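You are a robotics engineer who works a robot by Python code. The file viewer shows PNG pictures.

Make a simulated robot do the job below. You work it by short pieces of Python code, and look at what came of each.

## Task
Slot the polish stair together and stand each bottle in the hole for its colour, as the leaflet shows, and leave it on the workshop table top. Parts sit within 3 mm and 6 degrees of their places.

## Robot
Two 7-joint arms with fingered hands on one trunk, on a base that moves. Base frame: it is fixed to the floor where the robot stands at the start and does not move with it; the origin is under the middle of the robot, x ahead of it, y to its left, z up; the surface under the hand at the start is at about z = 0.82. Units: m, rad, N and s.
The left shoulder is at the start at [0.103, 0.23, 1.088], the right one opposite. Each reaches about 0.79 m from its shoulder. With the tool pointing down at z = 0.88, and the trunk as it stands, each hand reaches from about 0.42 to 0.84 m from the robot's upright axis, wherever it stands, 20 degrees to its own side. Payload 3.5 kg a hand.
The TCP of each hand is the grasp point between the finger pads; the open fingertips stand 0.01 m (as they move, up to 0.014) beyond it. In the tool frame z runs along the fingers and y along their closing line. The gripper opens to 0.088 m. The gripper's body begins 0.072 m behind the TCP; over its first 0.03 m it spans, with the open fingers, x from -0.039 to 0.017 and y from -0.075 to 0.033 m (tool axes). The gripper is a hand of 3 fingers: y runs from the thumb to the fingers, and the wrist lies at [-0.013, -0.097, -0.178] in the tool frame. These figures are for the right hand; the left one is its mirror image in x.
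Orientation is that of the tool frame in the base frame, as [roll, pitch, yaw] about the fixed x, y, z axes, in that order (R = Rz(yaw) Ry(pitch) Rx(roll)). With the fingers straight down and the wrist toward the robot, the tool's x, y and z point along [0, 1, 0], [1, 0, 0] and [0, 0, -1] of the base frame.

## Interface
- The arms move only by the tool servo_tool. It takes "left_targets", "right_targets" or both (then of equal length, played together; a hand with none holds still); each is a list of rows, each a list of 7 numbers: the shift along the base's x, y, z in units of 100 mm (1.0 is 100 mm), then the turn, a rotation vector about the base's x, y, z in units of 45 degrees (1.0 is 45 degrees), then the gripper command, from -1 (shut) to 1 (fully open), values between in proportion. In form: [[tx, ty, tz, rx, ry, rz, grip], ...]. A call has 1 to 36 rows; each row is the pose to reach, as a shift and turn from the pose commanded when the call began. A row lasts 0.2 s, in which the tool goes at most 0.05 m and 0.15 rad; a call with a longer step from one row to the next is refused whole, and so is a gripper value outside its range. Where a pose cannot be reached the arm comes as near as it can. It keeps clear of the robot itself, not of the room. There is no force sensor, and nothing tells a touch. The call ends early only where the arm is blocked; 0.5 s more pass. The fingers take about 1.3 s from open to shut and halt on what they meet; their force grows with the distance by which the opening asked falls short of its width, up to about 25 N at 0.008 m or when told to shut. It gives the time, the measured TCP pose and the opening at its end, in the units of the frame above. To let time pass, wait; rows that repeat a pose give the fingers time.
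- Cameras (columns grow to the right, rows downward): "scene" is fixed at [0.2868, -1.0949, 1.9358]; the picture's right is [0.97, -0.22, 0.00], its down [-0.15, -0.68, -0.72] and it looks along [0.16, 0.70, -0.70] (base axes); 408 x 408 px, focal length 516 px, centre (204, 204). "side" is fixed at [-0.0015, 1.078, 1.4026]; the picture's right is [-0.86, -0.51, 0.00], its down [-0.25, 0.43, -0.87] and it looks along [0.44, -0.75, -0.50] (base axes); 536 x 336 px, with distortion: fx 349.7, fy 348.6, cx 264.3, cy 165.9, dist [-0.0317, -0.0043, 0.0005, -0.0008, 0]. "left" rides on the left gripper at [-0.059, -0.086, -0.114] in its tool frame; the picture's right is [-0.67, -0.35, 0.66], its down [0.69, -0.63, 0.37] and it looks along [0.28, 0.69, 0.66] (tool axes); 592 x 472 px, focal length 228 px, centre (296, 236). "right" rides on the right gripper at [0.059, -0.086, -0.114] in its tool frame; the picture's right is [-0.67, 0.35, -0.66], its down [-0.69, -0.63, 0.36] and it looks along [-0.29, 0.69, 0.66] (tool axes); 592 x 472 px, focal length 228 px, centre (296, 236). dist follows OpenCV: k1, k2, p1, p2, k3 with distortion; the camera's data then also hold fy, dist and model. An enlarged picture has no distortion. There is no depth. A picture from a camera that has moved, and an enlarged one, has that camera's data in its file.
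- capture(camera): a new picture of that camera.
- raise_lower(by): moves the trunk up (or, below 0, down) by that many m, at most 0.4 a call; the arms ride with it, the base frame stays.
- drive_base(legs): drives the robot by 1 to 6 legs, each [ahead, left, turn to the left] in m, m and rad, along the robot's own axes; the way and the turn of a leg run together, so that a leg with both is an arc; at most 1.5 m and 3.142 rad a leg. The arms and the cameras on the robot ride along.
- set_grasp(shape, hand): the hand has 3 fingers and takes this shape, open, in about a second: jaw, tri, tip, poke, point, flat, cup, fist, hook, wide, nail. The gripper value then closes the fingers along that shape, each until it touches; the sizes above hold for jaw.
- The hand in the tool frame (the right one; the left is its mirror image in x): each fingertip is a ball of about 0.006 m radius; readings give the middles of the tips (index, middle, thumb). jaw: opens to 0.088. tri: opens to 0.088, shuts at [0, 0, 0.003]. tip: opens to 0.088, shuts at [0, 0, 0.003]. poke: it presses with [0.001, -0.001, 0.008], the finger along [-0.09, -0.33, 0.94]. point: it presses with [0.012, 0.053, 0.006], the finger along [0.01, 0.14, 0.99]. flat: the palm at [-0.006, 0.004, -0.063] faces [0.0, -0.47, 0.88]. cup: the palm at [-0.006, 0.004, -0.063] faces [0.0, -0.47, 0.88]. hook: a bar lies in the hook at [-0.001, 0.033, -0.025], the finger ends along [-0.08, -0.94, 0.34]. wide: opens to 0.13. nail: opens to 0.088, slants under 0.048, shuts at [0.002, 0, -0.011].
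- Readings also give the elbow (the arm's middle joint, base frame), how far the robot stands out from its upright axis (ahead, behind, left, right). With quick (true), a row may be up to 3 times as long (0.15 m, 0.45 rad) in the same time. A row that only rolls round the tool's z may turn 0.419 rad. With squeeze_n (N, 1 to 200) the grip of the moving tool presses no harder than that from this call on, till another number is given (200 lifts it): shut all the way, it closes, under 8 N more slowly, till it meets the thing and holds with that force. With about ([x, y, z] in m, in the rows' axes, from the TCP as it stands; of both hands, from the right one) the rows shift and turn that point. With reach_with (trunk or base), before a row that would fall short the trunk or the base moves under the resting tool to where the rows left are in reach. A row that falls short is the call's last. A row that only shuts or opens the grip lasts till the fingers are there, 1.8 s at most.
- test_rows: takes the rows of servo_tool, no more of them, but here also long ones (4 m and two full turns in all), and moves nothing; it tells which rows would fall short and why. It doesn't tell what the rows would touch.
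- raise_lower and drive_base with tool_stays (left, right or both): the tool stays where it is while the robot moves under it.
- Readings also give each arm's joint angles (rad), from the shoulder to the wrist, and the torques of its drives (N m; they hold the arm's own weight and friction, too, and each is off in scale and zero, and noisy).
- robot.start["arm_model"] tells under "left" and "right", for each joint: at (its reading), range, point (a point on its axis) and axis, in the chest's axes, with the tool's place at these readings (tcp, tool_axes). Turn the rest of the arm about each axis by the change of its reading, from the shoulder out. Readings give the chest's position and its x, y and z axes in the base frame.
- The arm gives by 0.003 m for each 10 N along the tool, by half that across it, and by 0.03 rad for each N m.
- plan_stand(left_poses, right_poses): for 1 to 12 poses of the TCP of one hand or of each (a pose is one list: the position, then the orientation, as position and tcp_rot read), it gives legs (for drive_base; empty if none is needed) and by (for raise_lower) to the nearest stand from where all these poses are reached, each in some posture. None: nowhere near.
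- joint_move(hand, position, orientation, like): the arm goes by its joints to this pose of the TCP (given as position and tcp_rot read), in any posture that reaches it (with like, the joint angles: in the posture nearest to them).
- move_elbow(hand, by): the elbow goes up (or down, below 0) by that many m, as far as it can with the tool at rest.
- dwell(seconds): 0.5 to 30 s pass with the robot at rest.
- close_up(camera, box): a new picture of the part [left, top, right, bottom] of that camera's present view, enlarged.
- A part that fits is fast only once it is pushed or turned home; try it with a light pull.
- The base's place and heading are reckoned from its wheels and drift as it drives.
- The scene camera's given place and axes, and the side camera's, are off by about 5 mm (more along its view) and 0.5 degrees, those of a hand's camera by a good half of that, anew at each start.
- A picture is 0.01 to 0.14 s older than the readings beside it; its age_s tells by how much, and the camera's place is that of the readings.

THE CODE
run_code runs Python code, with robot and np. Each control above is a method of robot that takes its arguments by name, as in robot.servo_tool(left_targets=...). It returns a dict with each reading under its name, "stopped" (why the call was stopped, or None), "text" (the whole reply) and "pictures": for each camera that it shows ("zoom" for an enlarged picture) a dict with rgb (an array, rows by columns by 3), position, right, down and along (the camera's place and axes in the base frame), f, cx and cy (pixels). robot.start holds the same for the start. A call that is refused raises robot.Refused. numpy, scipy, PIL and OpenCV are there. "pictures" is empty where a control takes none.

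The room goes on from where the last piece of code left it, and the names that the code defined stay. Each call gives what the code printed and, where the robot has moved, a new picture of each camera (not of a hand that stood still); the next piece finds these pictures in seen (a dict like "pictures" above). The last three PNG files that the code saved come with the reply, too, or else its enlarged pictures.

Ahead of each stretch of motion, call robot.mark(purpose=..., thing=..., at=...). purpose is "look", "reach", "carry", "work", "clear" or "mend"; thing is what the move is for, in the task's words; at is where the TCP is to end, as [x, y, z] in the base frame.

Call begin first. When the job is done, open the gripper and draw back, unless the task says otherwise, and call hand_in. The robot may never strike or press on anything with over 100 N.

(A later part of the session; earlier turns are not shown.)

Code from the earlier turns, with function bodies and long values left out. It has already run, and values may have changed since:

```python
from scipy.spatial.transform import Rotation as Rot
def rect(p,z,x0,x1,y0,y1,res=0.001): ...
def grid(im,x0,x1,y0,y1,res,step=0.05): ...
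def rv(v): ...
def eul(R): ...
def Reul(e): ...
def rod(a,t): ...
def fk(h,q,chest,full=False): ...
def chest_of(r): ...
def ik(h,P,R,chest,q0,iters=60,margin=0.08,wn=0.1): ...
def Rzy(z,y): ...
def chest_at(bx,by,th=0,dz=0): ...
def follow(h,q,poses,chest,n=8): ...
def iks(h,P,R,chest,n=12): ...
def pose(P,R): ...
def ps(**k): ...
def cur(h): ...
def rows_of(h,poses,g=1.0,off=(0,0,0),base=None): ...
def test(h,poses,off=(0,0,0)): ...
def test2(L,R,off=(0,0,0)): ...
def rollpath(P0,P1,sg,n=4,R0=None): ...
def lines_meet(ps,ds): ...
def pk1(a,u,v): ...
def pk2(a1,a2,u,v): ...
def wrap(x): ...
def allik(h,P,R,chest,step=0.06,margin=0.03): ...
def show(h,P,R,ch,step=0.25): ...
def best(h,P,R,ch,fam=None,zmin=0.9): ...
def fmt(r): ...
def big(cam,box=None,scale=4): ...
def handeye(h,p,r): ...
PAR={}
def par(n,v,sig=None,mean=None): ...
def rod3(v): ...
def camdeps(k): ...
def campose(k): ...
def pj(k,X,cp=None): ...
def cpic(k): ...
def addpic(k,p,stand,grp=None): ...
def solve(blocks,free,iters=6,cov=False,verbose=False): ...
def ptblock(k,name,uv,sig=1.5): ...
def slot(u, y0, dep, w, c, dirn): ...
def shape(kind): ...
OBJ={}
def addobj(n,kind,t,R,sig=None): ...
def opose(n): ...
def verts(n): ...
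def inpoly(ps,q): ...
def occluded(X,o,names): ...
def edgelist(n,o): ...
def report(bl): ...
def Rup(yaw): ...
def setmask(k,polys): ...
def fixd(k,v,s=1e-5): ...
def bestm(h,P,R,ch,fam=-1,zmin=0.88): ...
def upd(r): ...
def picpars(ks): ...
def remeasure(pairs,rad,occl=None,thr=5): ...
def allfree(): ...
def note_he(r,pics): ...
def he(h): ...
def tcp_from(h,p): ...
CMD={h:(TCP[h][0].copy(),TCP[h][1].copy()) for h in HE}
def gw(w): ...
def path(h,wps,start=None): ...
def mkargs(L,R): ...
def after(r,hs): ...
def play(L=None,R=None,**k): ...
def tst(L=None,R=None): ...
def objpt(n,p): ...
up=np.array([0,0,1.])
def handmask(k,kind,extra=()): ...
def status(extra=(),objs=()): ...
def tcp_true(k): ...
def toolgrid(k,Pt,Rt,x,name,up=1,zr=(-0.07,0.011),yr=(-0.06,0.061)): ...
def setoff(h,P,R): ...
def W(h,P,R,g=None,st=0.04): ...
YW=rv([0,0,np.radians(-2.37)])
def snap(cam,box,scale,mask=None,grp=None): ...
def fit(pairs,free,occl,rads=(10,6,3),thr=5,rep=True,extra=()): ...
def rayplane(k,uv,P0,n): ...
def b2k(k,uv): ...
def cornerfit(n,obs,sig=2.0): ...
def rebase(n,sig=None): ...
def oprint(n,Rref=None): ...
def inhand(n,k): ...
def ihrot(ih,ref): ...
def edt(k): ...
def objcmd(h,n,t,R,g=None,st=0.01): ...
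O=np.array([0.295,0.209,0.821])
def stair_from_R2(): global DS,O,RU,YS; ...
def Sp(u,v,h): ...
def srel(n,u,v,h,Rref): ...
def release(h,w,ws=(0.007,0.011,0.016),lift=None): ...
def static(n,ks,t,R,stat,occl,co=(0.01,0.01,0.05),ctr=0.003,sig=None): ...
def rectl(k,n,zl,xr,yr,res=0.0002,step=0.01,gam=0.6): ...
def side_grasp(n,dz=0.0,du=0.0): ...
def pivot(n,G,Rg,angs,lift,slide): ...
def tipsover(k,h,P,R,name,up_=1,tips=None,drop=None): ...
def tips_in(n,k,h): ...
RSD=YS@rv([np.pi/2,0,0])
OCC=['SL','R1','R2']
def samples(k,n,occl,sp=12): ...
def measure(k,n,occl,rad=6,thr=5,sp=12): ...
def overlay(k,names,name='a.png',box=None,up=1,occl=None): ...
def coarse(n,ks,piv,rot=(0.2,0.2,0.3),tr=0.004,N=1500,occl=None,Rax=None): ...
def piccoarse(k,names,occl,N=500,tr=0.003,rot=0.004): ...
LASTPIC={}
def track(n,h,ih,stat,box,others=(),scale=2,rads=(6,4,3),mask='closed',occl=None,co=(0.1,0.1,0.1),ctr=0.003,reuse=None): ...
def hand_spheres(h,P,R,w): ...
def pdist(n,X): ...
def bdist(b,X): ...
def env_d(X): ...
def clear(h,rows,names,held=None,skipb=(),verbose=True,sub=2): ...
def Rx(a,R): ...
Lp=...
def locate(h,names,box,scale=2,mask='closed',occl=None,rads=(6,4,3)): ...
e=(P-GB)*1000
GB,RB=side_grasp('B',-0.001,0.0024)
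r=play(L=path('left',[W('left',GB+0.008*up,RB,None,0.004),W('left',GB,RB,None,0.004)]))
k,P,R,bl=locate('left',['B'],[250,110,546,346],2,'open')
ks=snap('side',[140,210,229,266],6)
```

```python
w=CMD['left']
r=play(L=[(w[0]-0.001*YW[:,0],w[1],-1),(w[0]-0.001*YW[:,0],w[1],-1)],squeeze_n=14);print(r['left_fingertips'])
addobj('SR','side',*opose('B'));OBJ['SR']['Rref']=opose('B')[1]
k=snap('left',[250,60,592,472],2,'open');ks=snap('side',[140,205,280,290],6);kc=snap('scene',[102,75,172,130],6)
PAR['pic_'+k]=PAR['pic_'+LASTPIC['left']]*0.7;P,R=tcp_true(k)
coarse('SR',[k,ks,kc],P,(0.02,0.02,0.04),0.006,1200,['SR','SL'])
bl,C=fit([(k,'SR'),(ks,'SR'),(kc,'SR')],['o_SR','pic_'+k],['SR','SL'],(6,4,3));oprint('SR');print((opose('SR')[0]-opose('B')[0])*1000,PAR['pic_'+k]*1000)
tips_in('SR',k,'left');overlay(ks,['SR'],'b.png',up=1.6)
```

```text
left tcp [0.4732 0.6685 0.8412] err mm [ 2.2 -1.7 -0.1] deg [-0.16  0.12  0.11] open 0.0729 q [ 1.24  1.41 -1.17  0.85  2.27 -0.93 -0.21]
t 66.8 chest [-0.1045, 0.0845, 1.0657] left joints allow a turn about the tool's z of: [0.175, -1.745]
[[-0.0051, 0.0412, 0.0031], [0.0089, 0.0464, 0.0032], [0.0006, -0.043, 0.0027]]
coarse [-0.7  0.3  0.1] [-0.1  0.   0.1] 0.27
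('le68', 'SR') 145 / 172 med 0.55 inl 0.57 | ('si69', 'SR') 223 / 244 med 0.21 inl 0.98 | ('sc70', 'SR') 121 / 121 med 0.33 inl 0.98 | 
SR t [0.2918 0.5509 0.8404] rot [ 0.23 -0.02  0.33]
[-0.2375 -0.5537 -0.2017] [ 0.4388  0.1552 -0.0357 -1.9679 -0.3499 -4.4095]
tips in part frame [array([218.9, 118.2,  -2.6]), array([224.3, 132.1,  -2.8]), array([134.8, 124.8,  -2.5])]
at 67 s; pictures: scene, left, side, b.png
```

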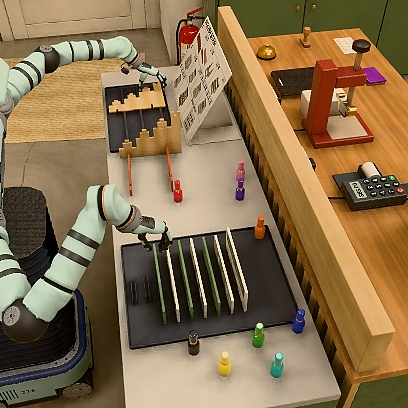

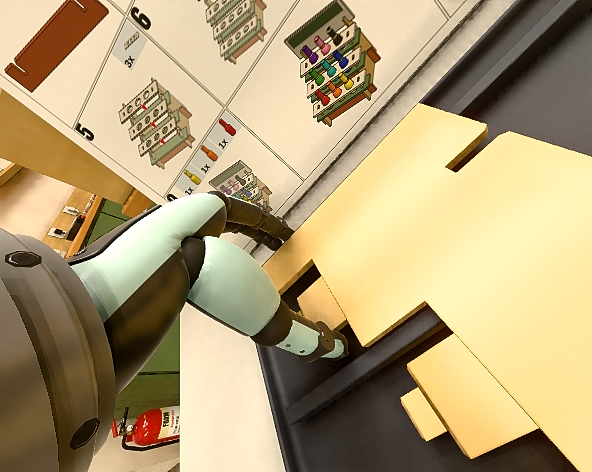

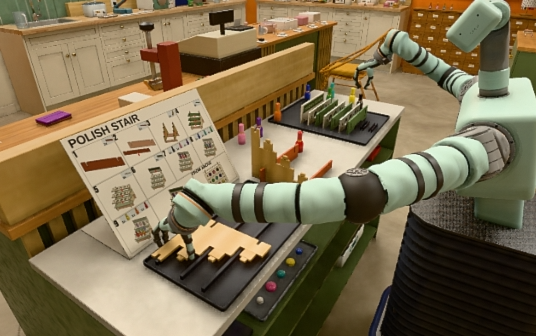

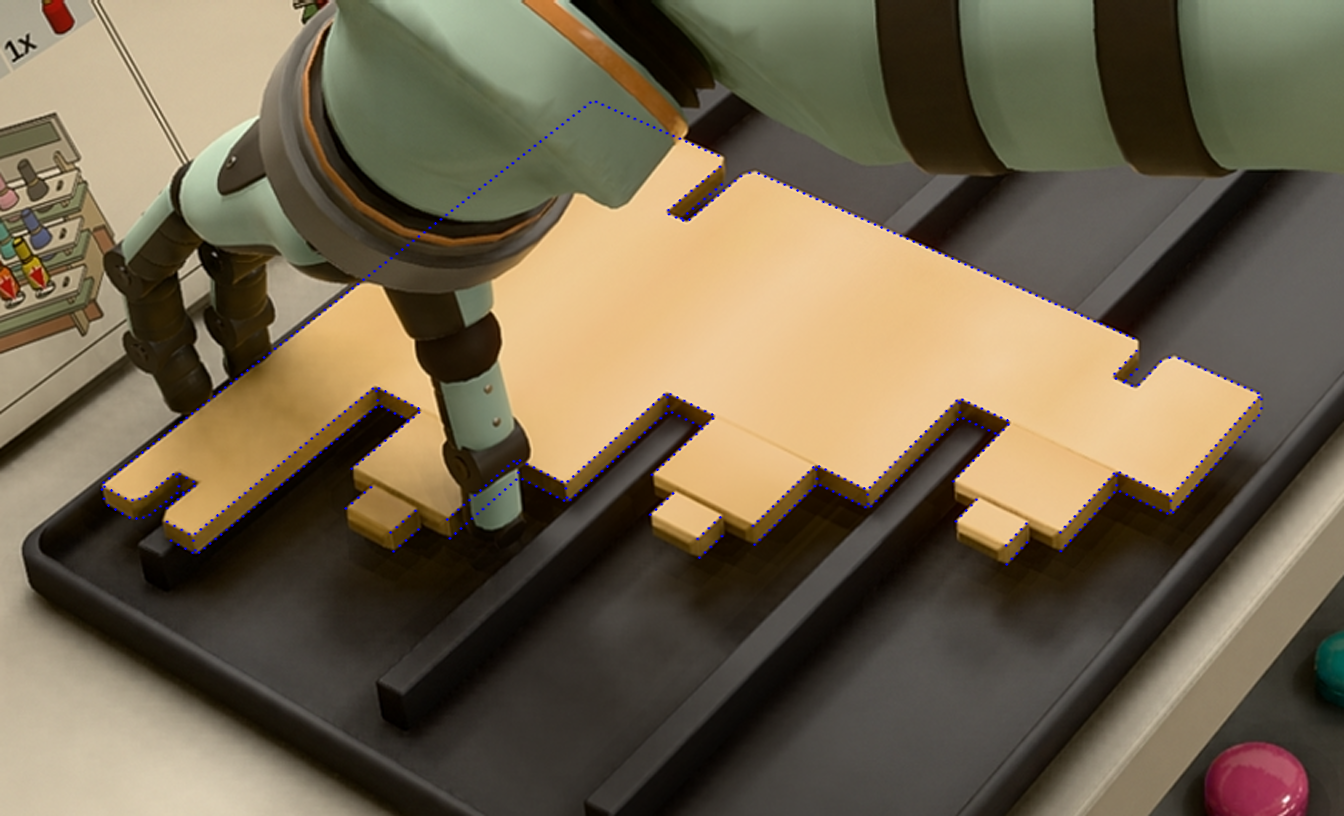

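```python
PAR['pic_'+k][:]=0;piccoarse(k,['SR'],['SR'])
bl,C=fit([(k,'SR'),(ks,'SR'),(kc,'SR')],['o_SR','pic_'+k],['SR','SL'],(5,4,3));oprint('SR');print(PAR['pic_'+k]*1000);tips_in('SR',k,'left')
P,R=tcp_true(k)
k2=snap('side',[140,210,229,266],6);tipsover(k2,'left',P,R,'b.png',2.5);tipsover(kc,'left',P,R,'c.png',3)
k3=snap('left',[225,195,324,274],6,None,k);tipsover(k3,'left',P,R,'a.png',1.5)
```

```text
('le68', 'SR') 171 / 171 med 0.26 inl 1.00 | ('si69', 'SR') 225 / 245 med 0.20 inl 0.97 | ('sc70', 'SR') 120 / 120 med 0.27 inl 1.00 | 
SR t [0.2917 0.5511 0.8405] rot [0.09 0.01 0.2 ]
[-1.3359  0.0999  1.3296 -0.4034 -0.9286  0.0452]
tips in part frame [array([216.8, 119.1,  -0.8]), array([222. , 133.1,  -0.9]), array([132.6, 125.2,  -0.8])]
at 67 s; pictures: b.png, c.png, a.png
```

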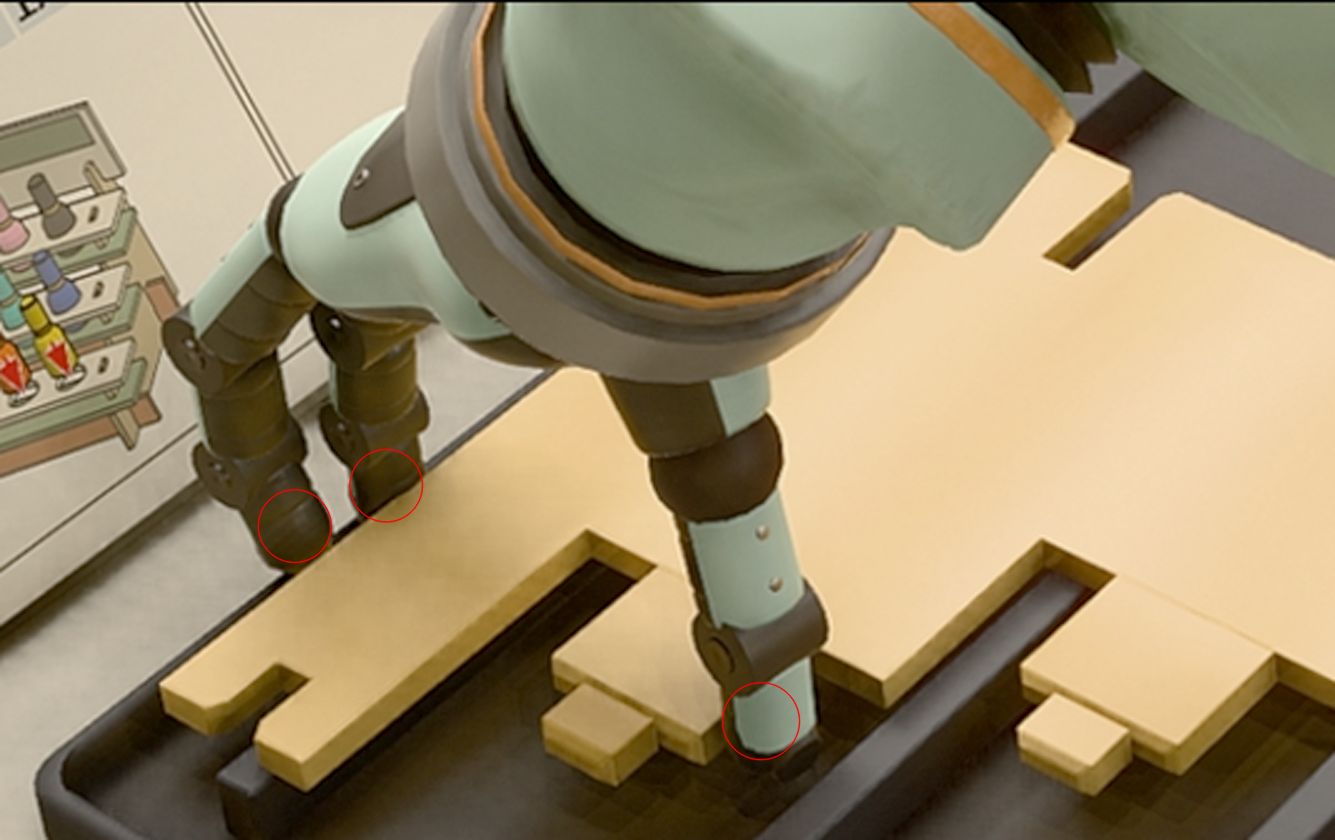

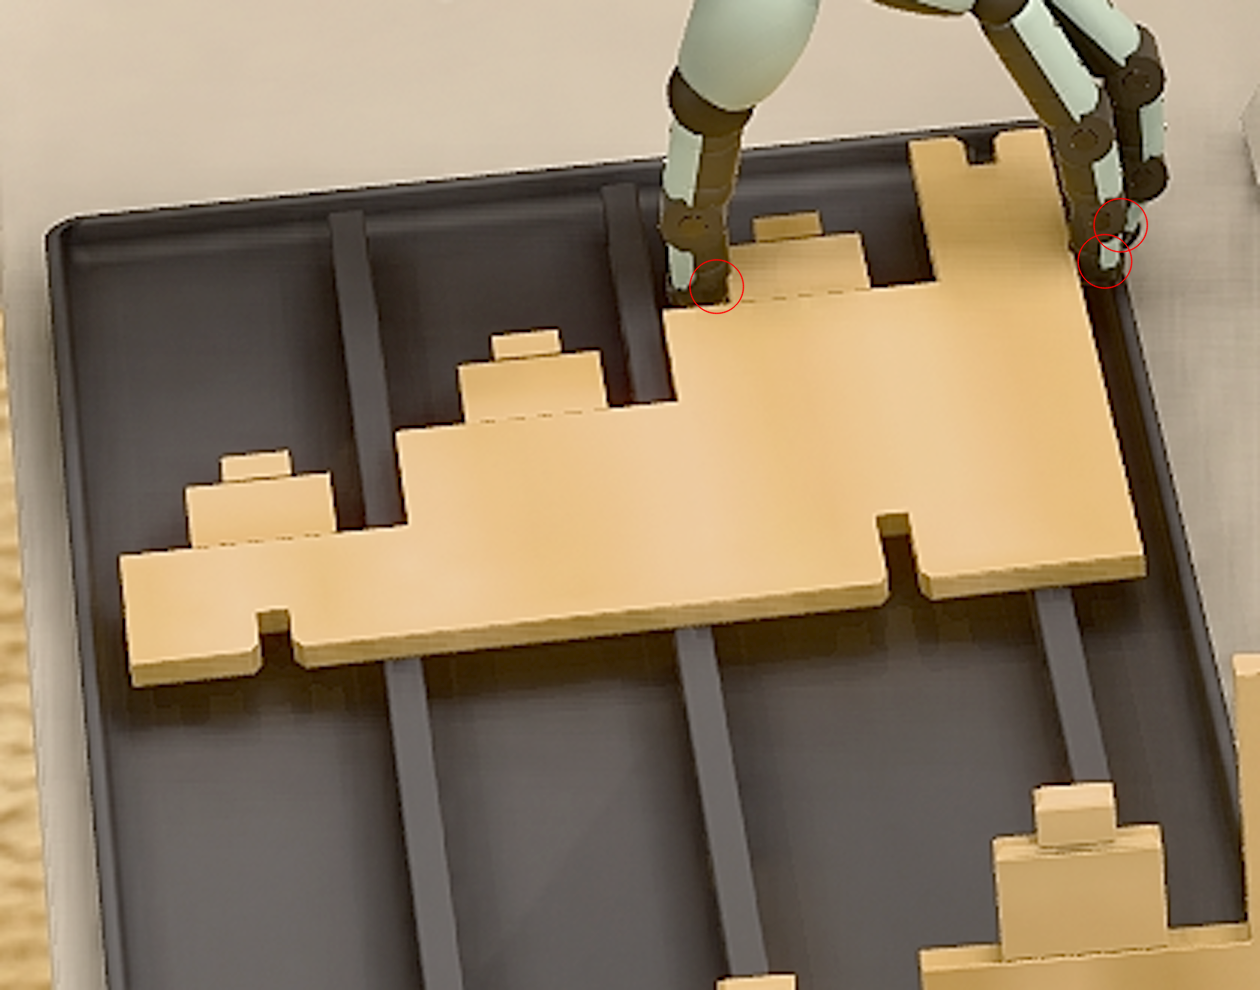

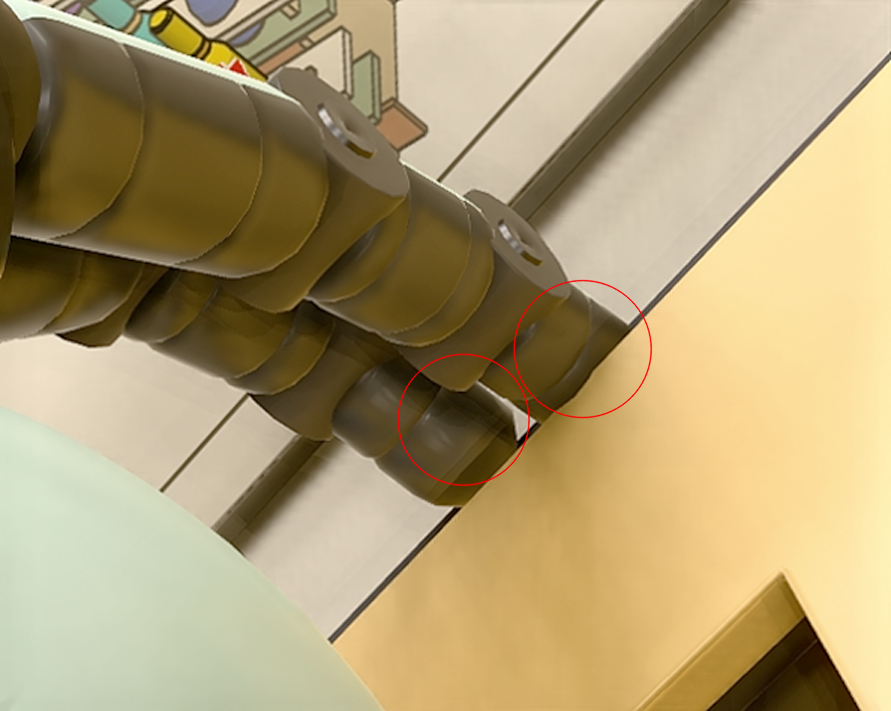

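```python
ihS=inhand('SR',k);setoff('left',*tcp_true(k));LASTPIC['left']=k
robot.mark(purpose='carry',thing='second side',at=[float(x) for x in Sp(0.1745,-0.087,0.1245)])
PV0=CMD['left'];addobj('SR0','side',*opose('SR'))
pv=pivot('SR0',PV0[0],PV0[1],np.radians([1,2.5,4.5,6]),lambda a:0.0008*min(1,a/0.1),lambda a:0.0)
r=play(L=[(p,R,-1) for p,R in pv]);print(r['left_fingertips'])
k,ks_,ih=track('SR','left',ihS,[],[250,60,592,472],[('side',[140,200,280,285],6),('scene',[102,70,172,130],6)],mask='open',co=(0.04,0.04,0.04),ctr=0.004,occl=['SR','SL'])
print(ihrot(ih,ihS[1]));tips_in('SR',k,'left');overlay(ks_[0],['SR'],'b.png',up=1.6)
```

```text
off left [-1.   1.7 -1.3] [-0.06  0.19  0.11]
left tcp [0.4714 0.6677 0.856 ] err mm [ 0.5 -1.5  0.8] deg [-0.08  0.03  0.15] open 0.072 q [ 1.29  1.47 -1.23  1.    2.09 -0.86 -0.09]
t 68.0 chest [-0.1041, 0.085, 1.0657] left joints allow a turn about the tool's z of: [0.349, -1.92]
[[-0.0051, 0.0412, 0.0031], [0.0099, 0.0421, 0.0031], [0.0, -0.0407, 0.0026]]
coarse [ 2.3  0.9 -2.3] [-0.9  0.1 -0.5] 0.29
('le73', 'SR') 172 / 172 med 0.23 inl 1.00 | ('si74', 'SR') 221 / 231 med 0.24 inl 0.95 | ('sc75', 'SR') 121 / 123 med 0.27 inl 0.98 | 
SR t [0.2919 0.553  0.8405] rot [ 5.78 -0.24 -0.05]
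inhand [-123.9 -174.4    2. ] pic [-0.1  1.1 -0.2 -1.5  0.4  0.8]
[-0.04 -0.32  0.31]
tips in part frame [array([215.4, 119.2,  -0.1]), array([216.3, 134.2,  -0.1]), array([133.5, 124.1,   0.1])]
at 68 s; pictures: scene, left, side, b.png
```

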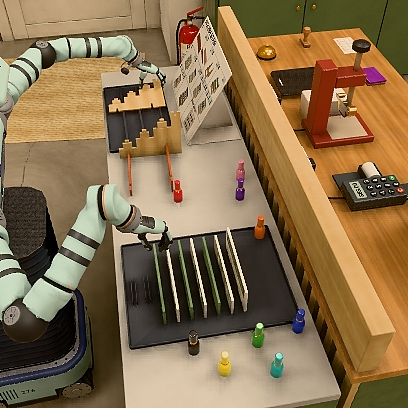

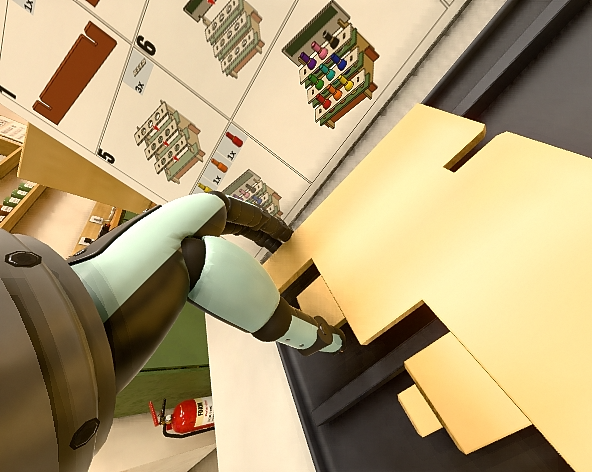

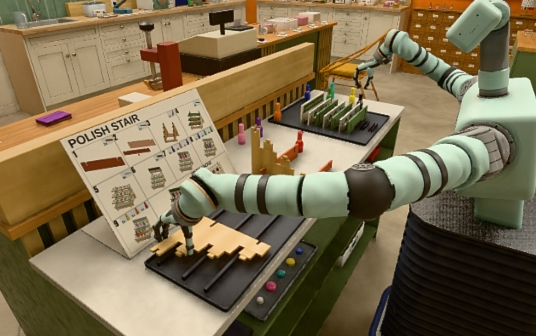

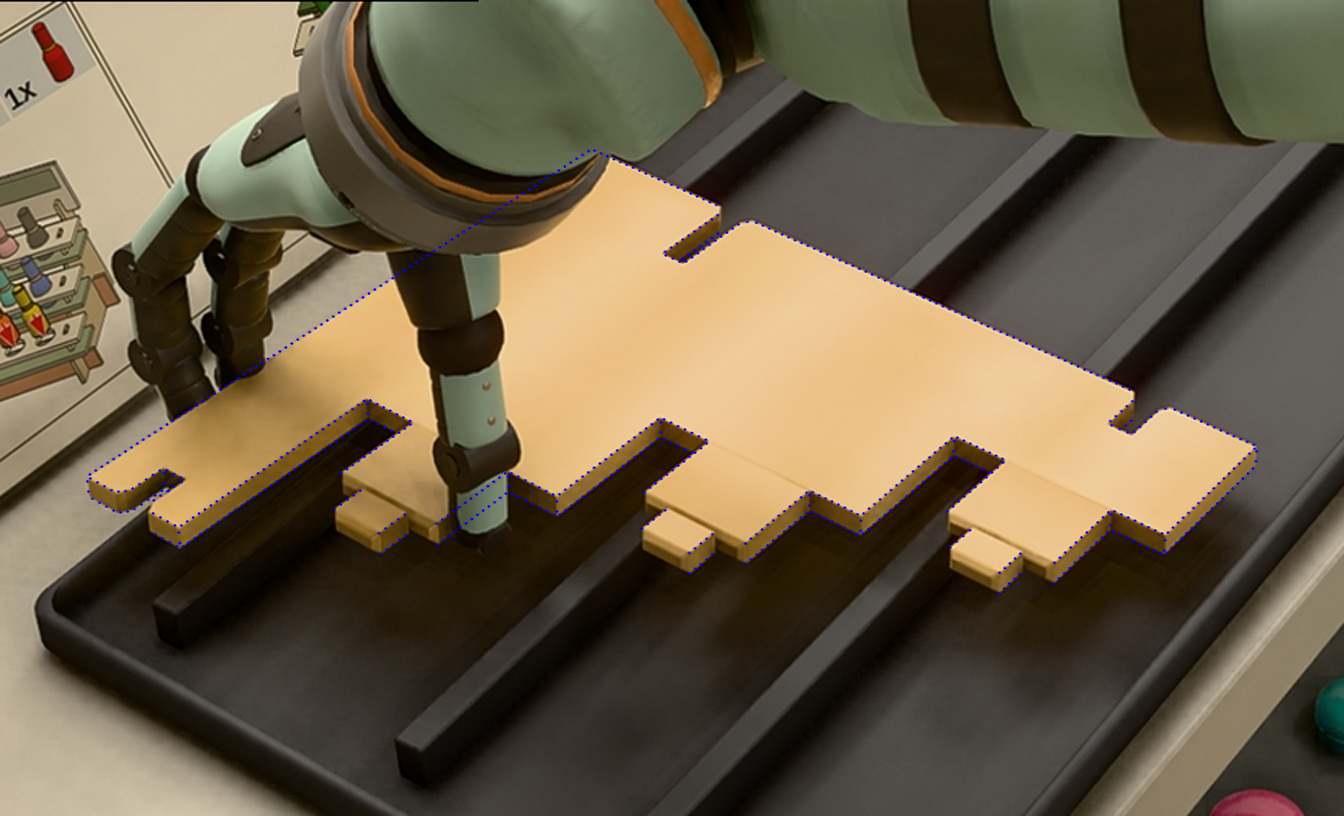

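```python
OBJ['SR']['Rref']=RSD
t0,R0=opose('SR');wps=[];rvv=Rot.from_matrix(RSD@R0.T).as_rotvec()
for a,lift,dy in [(14,0.0003,0),(30,0.0005,0.0),(45,0.002,0.0),(55,0.012,0.0),(65,0.04,-0.003),(75,0.085,-0.012),(84,0.135,-0.035),(90,0.172,-0.08)]:
    s=(a-5.8)/(90-5.8);wps.append(objcmd('left','SR',t0+np.array([0.0,dy,lift]),rv(rvv*s)@R0,-1,0.035))
wps+=[objcmd('left','SR',Sp(-0.005,0.15,0.195),RSD,-1,0.04),objcmd('left','SR',Sp(-0.005,0.02,0.193),RSD,-1,0.04),objcmd('left','SR',Sp(-0.002,-0.06,0.14),RSD,-1,0.035),objcmd('left','SR',Sp(0,-0.085,0.085),RSD,-1,0.025),objcmd('left','SR',Sp(0,-0.086,0.060),RSD,-1,0.013)]
Lp=path('left',wps);print(len(Lp),tst(Lp));c=clear('left',Lp,OCC,held=('side',ih,0.07))
if len(Lp)<=36 and c[0][0]>4:
    r=play(L=Lp);print(r['left_fingertips'])
    OCC=['SR','SL','R1','R2']
    k,ks_,ih=track('SR','left',ih,['R2'],[296,20,592,440],[('side',[240,100,340,195],6),('scene',[112,130,192,205],6)],mask='open',co=(0.05,0.03,0.03),occl=OCC)
    print(ihrot(ih,ihS[1]));tips_in('SR',k,'left');srel('SR',0,-0.085,0,RSD)
    overlay(k,OCC,'a.png');overlay(ks_[0],OCC,'b.png',up=2);overlay(ks_[1],OCC,'c.png',up=2)
```

```text
31 every row is in reach
clear [(np.float64(9.4), 'R2', 'load', 'row31', 's22'), (np.float64(18.0), 'table', 'load', 'row1', 's36'), (np.float64(22.7), 'SL', 'load', 'row21', 's36')]
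left tcp [0.4625 0.1118 1.0055] err mm [ 0.5 -0.7  0.6] deg [ 0.33  0.01 -0.06] open 0.0695 q [ 2.13  0.06 -1.92  1.01  1.84 -2.57  1.52]
t 75.2 chest [-0.1057, 0.0823, 1.0674] left joints allow a turn about the tool's z of: [0.873, 0.0]
[[-0.0055, 0.0402, 0.0027], [0.0089, 0.0408, 0.0029], [-0.0002, -0.0414, 0.0031]]
coarse [-0.2  1.1 -1.2] [ 1.8 -0.1 -0.1] 0.3
('le76', 'R2') 68 / 72 med 0.50 inl 0.97 | ('le76', 'SR') 155 / 155 med 0.29 inl 0.98 | ('si77', 'SR') 147 / 150 med 0.24 inl 0.95 | ('sc78', 'SR') 104 / 151 med 0.65 inl 0.81 | 
SR t [0.288  0.1357 0.8801] rot [2.49 0.04 0.07]
inhand [-124.8 -175.2    5.8] pic [-0.6  0.2 -0.7 -3.2  0.1 -0.9]
[0.21 1.83 0.38]
tips in part frame [array([215.1, 119.9,   0.5]), array([215.6, 134.3,  -0.2]), array([133.5, 124.9,  -0.8])]
SR stair err mm [-1.62  4.1  59.85] deg [2.48 0.27 0.07]
at 75 s; pictures: scene, left, side, a.png, b.png, c.png
```

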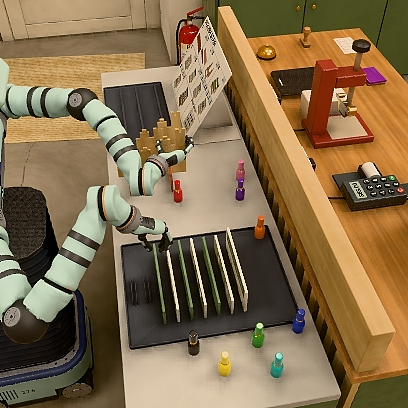

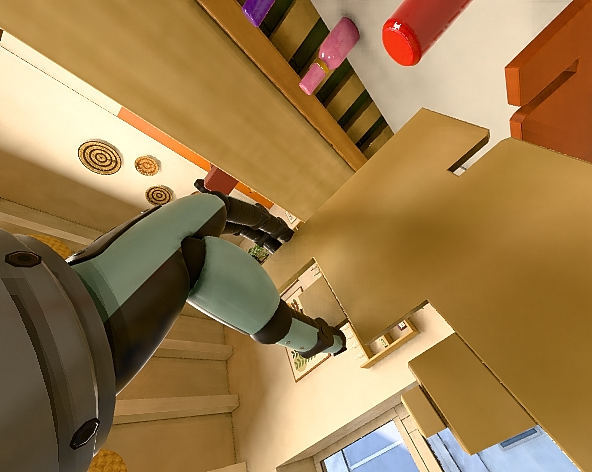

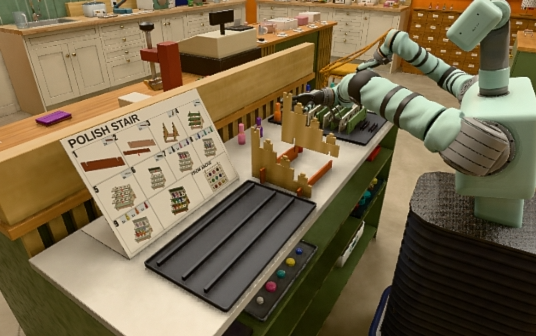

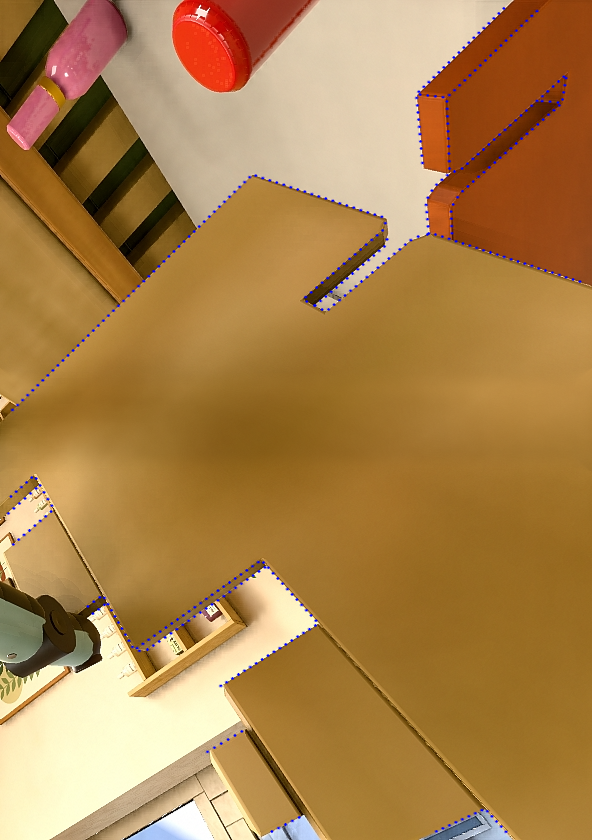

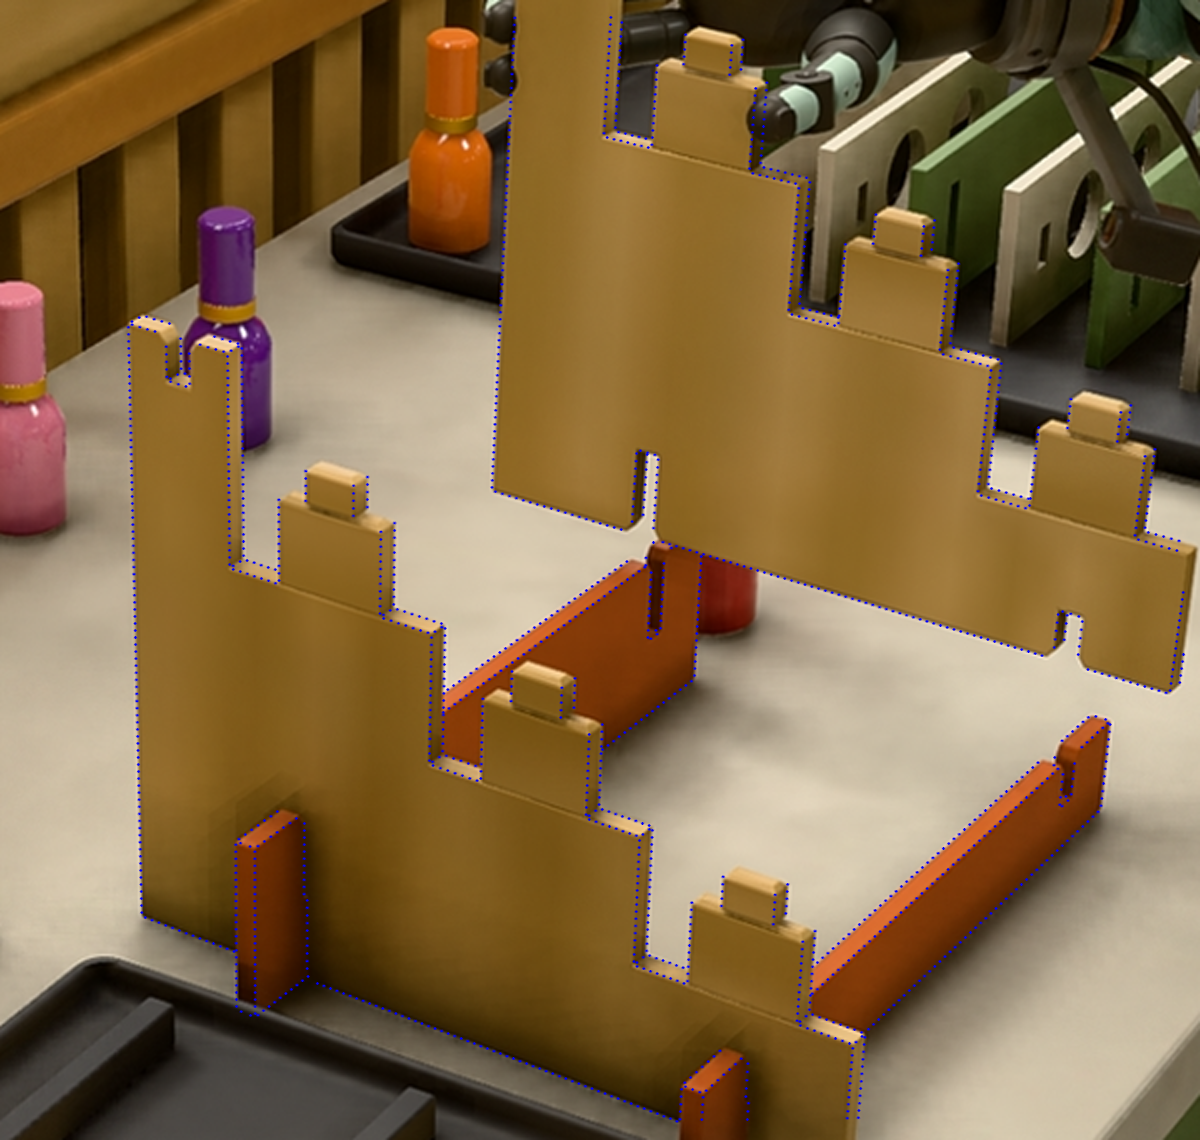

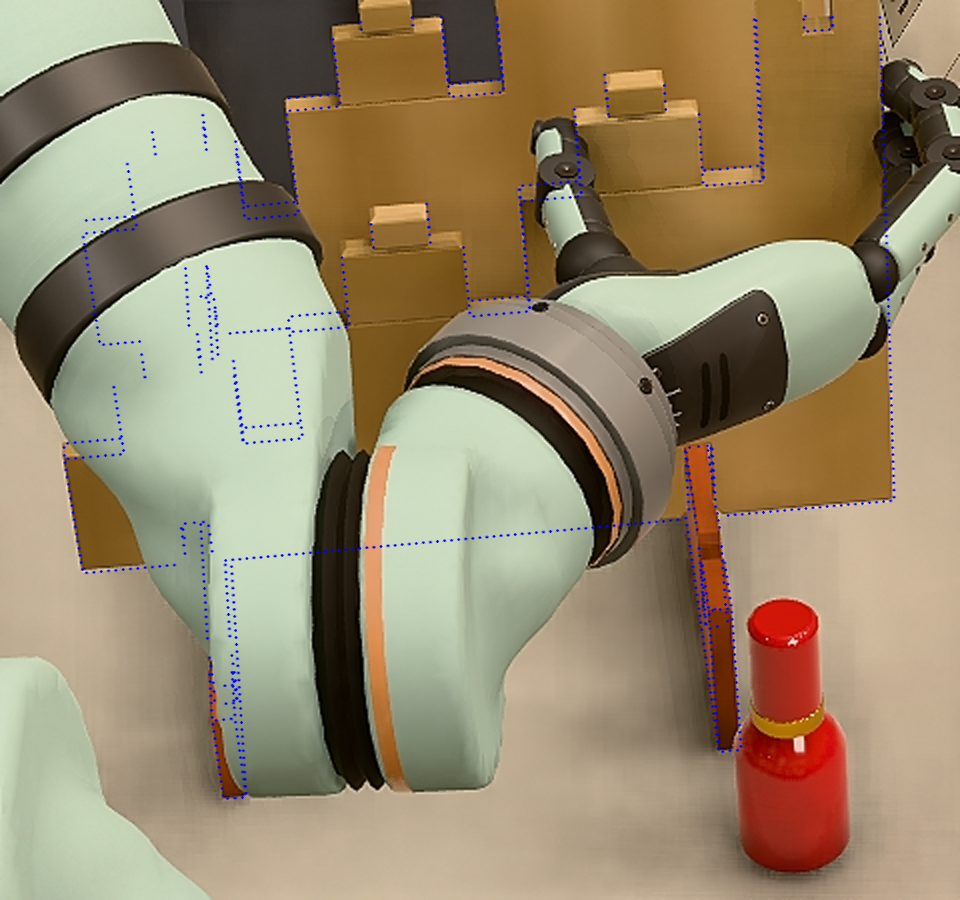

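```python
s1=objpt('R1',[-0.085,0,0]);s2=objpt('R2',[-0.085,0,0]);dd=s2-s1;print(np.linalg.norm(dd[:2]),np.degrees(np.arctan2(dd[1],dd[0])))
YR=rv([0,0,np.arctan2(dd[1],dd[0])]);RSR=YR@rv([np.pi/2,0,0]);TSR=(s1+s2)/2-YR@np.array([0.095,0,0]);TSR[2]=O[2]
def rerr(n,T,Rr):
    t,R=opose(n);d=YS.T@(t-T);a=np.degrees(YS.T@Rot.from_matrix(R@Rr.T).as_rotvec());print(n,'err mm',(d*1000).round(2),'deg',a.round(2));return d,a
Lp=path('left',[objcmd('left','SR',TSR+0.055*up,RSR,-1,0.003),objcmd('left','SR',TSR+0.031*up,RSR,-1,0.006)])
print(tst(Lp+[objcmd('left','SR',TSR-0.003*up,RSR,-1)]));clear('left',Lp+[objcmd('left','SR',TSR-0.003*up,RSR,-1)],['SL','R1','R2'],held=(None,ih,0.07))
r=play(L=Lp)
k,ks_,ih=track('SR','left',ih,['R2'],[296,20,592,440],[('side',[265,100,354,200],6),('scene',[118,135,186,203],6)],mask='open',co=(0.03,0.02,0.02),ctr=0.002,occl=OCC)
rerr('SR',TSR,RSR);overlay(k,OCC,'a.png');overlay(ks_[0],OCC,'b.png',up=2)
```

```text
0.1299846619559066 -5.133013436676143
every row is in reach
clear []
left tcp [0.4638 0.1136 0.9785] err mm [ 0.6 -0.1  1.5] deg [ 0.06  0.18 -0.02] open 0.0695 q [ 2.08  0.05 -1.92  0.99  1.81 -2.53  1.54]
t 76.8 chest [-0.1056, 0.0822, 1.0673] left joints allow a turn about the tool's z of: [0.873, -0.175]
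coarse [ 0.3  0.5 -0.2] [ 0.3 -0.1 -0. ] 0.29
('le79', 'R2') 93 / 97 med 0.41 inl 1.00 | ('le79', 'SR') 138 / 140 med 0.28 inl 0.96 | ('si80', 'SR') 158 / 167 med 0.26 inl 0.97 | ('sc81', 'SR') 84 / 136 med 0.39 inl 0.88 | 
SR t [0.2889 0.1329 0.8522] rot [0.29 0.12 0.03]
inhand [-125.  -175.1    6.8] pic [-1.   0.5 -1.  -1.6  0.9 -1.8]
SR err mm [-0.53  1.35 31.98] deg [ 0.28  0.15 -0.02]
at 77 s; pictures: scene, left, side, a.png, b.png
```

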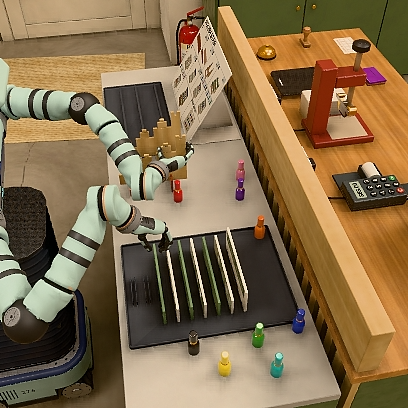

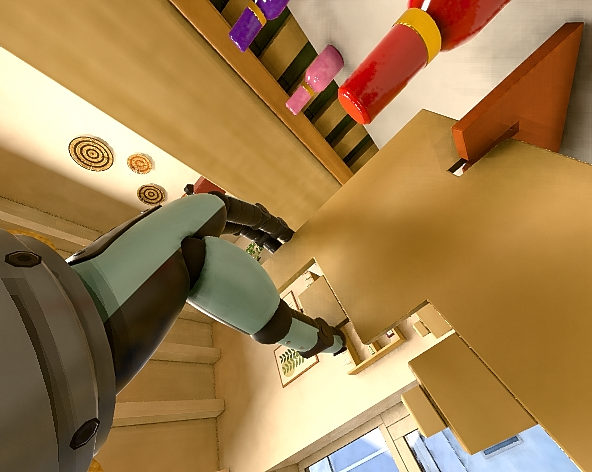

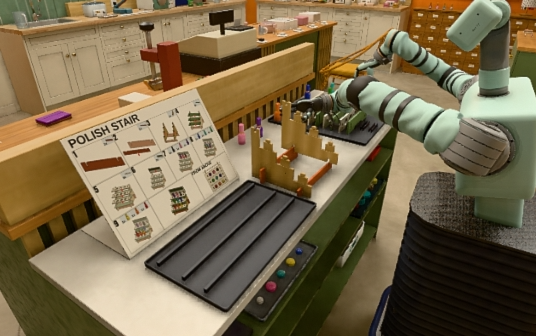

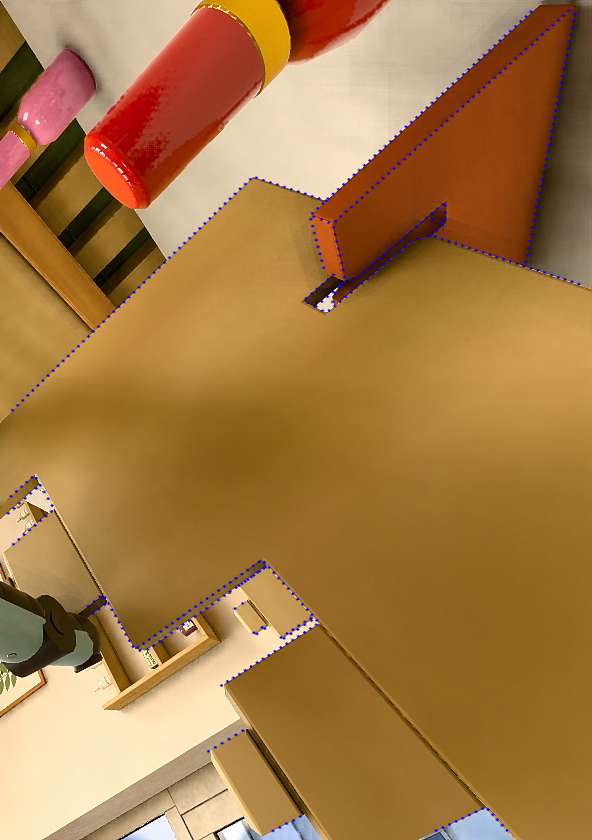

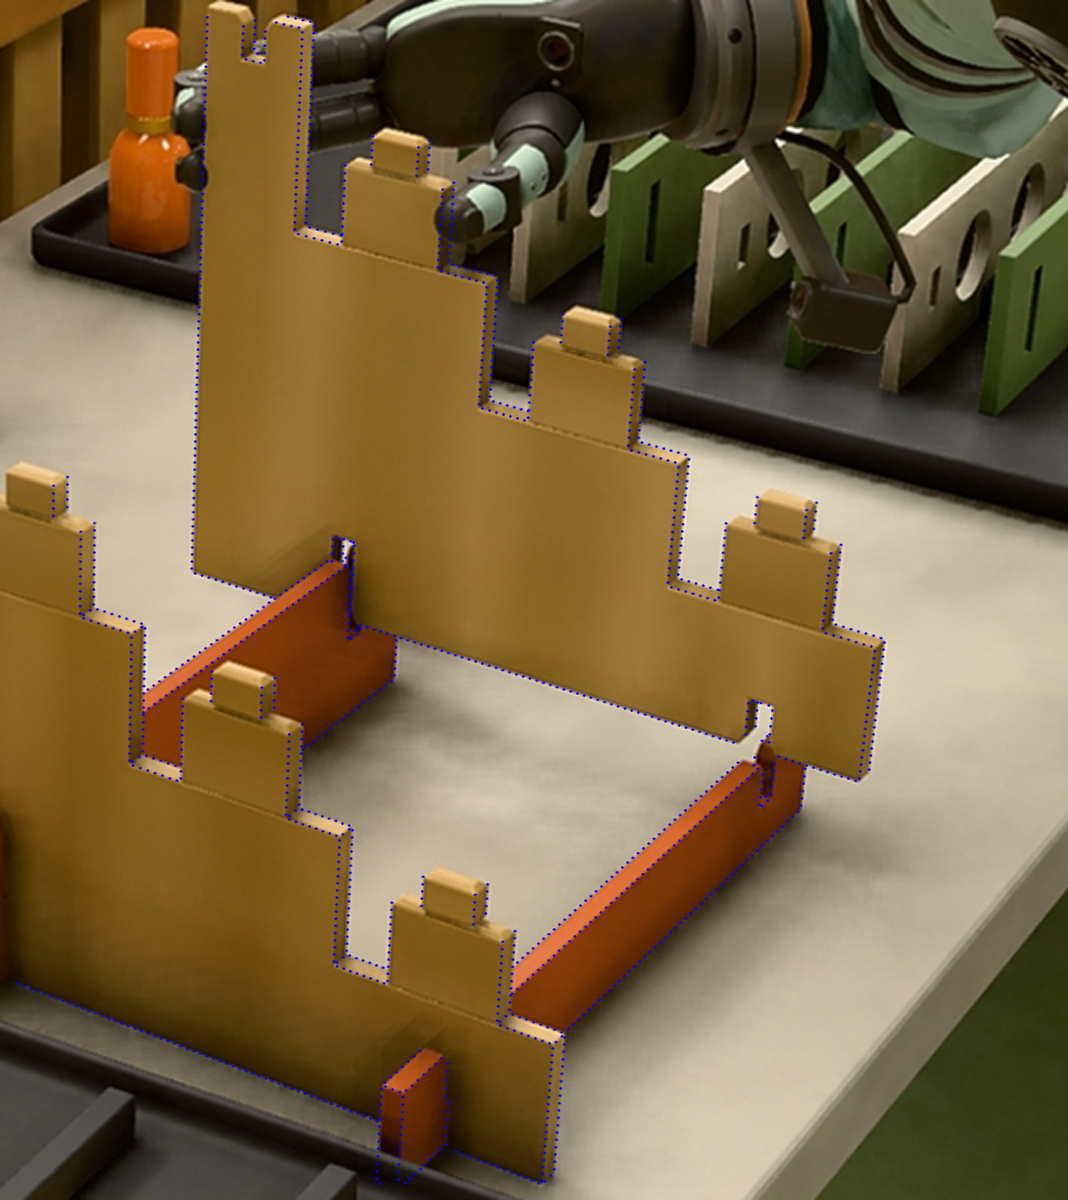

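```python
robot.mark(purpose='work',thing='second side',at=[float(x) for x in Sp(0.1745,-0.087,0.124)])
w0=objcmd('left','SR',TSR+YS@np.array([-0.0003,0,0.029]),RSR,-1,0.0015)
r=play(L=path('left',[w0,(w0[0]-0.032*up,w0[1],-1,0.003)]));print(r['left_joint torques'],r['left_fingertips'])
k,ks_,ih=track('SR','left',ih,['R2'],[296,20,592,440],[('side',[265,110,354,200],6),('scene',[118,135,186,203],6)],mask='open',co=(0.03,0.03,0.02),ctr=0.004,occl=OCC)
rerr('SR',TSR,RSR);overlay(k,OCC,'a.png');overlay(ks_[0],OCC,'b.png',up=2)
```

```text
left tcp [0.4634 0.1127 0.945 ] err mm [ 0.3 -0.3  2.5] deg [ 0.21 -0.17  0.01] open 0.0705 q [ 2.01  0.01 -1.95  0.93  1.76 -2.5   1.56]
t 79.7 chest [-0.1061, 0.0822, 1.0675] left joints allow a turn about the tool's z of: [0.873, -0.175]
[12.25, 3.9, 3.5, -1.82, 0.28, 0.23, 0.0] [[-0.0055, 0.0402, 0.0027], [0.0099, 0.0402, 0.0035], [0.0021, -0.0423, 0.002]]
coarse [1.  1.6 0.8] [-0.4  0.6 -0.2] 0.34
('le82', 'R2') 52 / 68 med 0.33 inl 0.90 | ('le82', 'SR') 126 / 128 med 0.39 inl 0.94 | ('si83', 'SR') 142 / 150 med 0.34 inl 0.96 | ('sc84', 'SR') 85 / 131 med 0.41 inl 0.87 | 
SR t [0.2891 0.1316 0.8204] rot [0.09 0.09 0.2 ]
inhand [-122.9 -175.7    6.7] pic [-0.5  0.5  0.1 -2.4  2.6 -0.7]
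SR err mm [-0.16  0.09  0.2 ] deg [0.08 0.1  0.16]
at 80 s; pictures: scene, left, side, a.png, b.png
```

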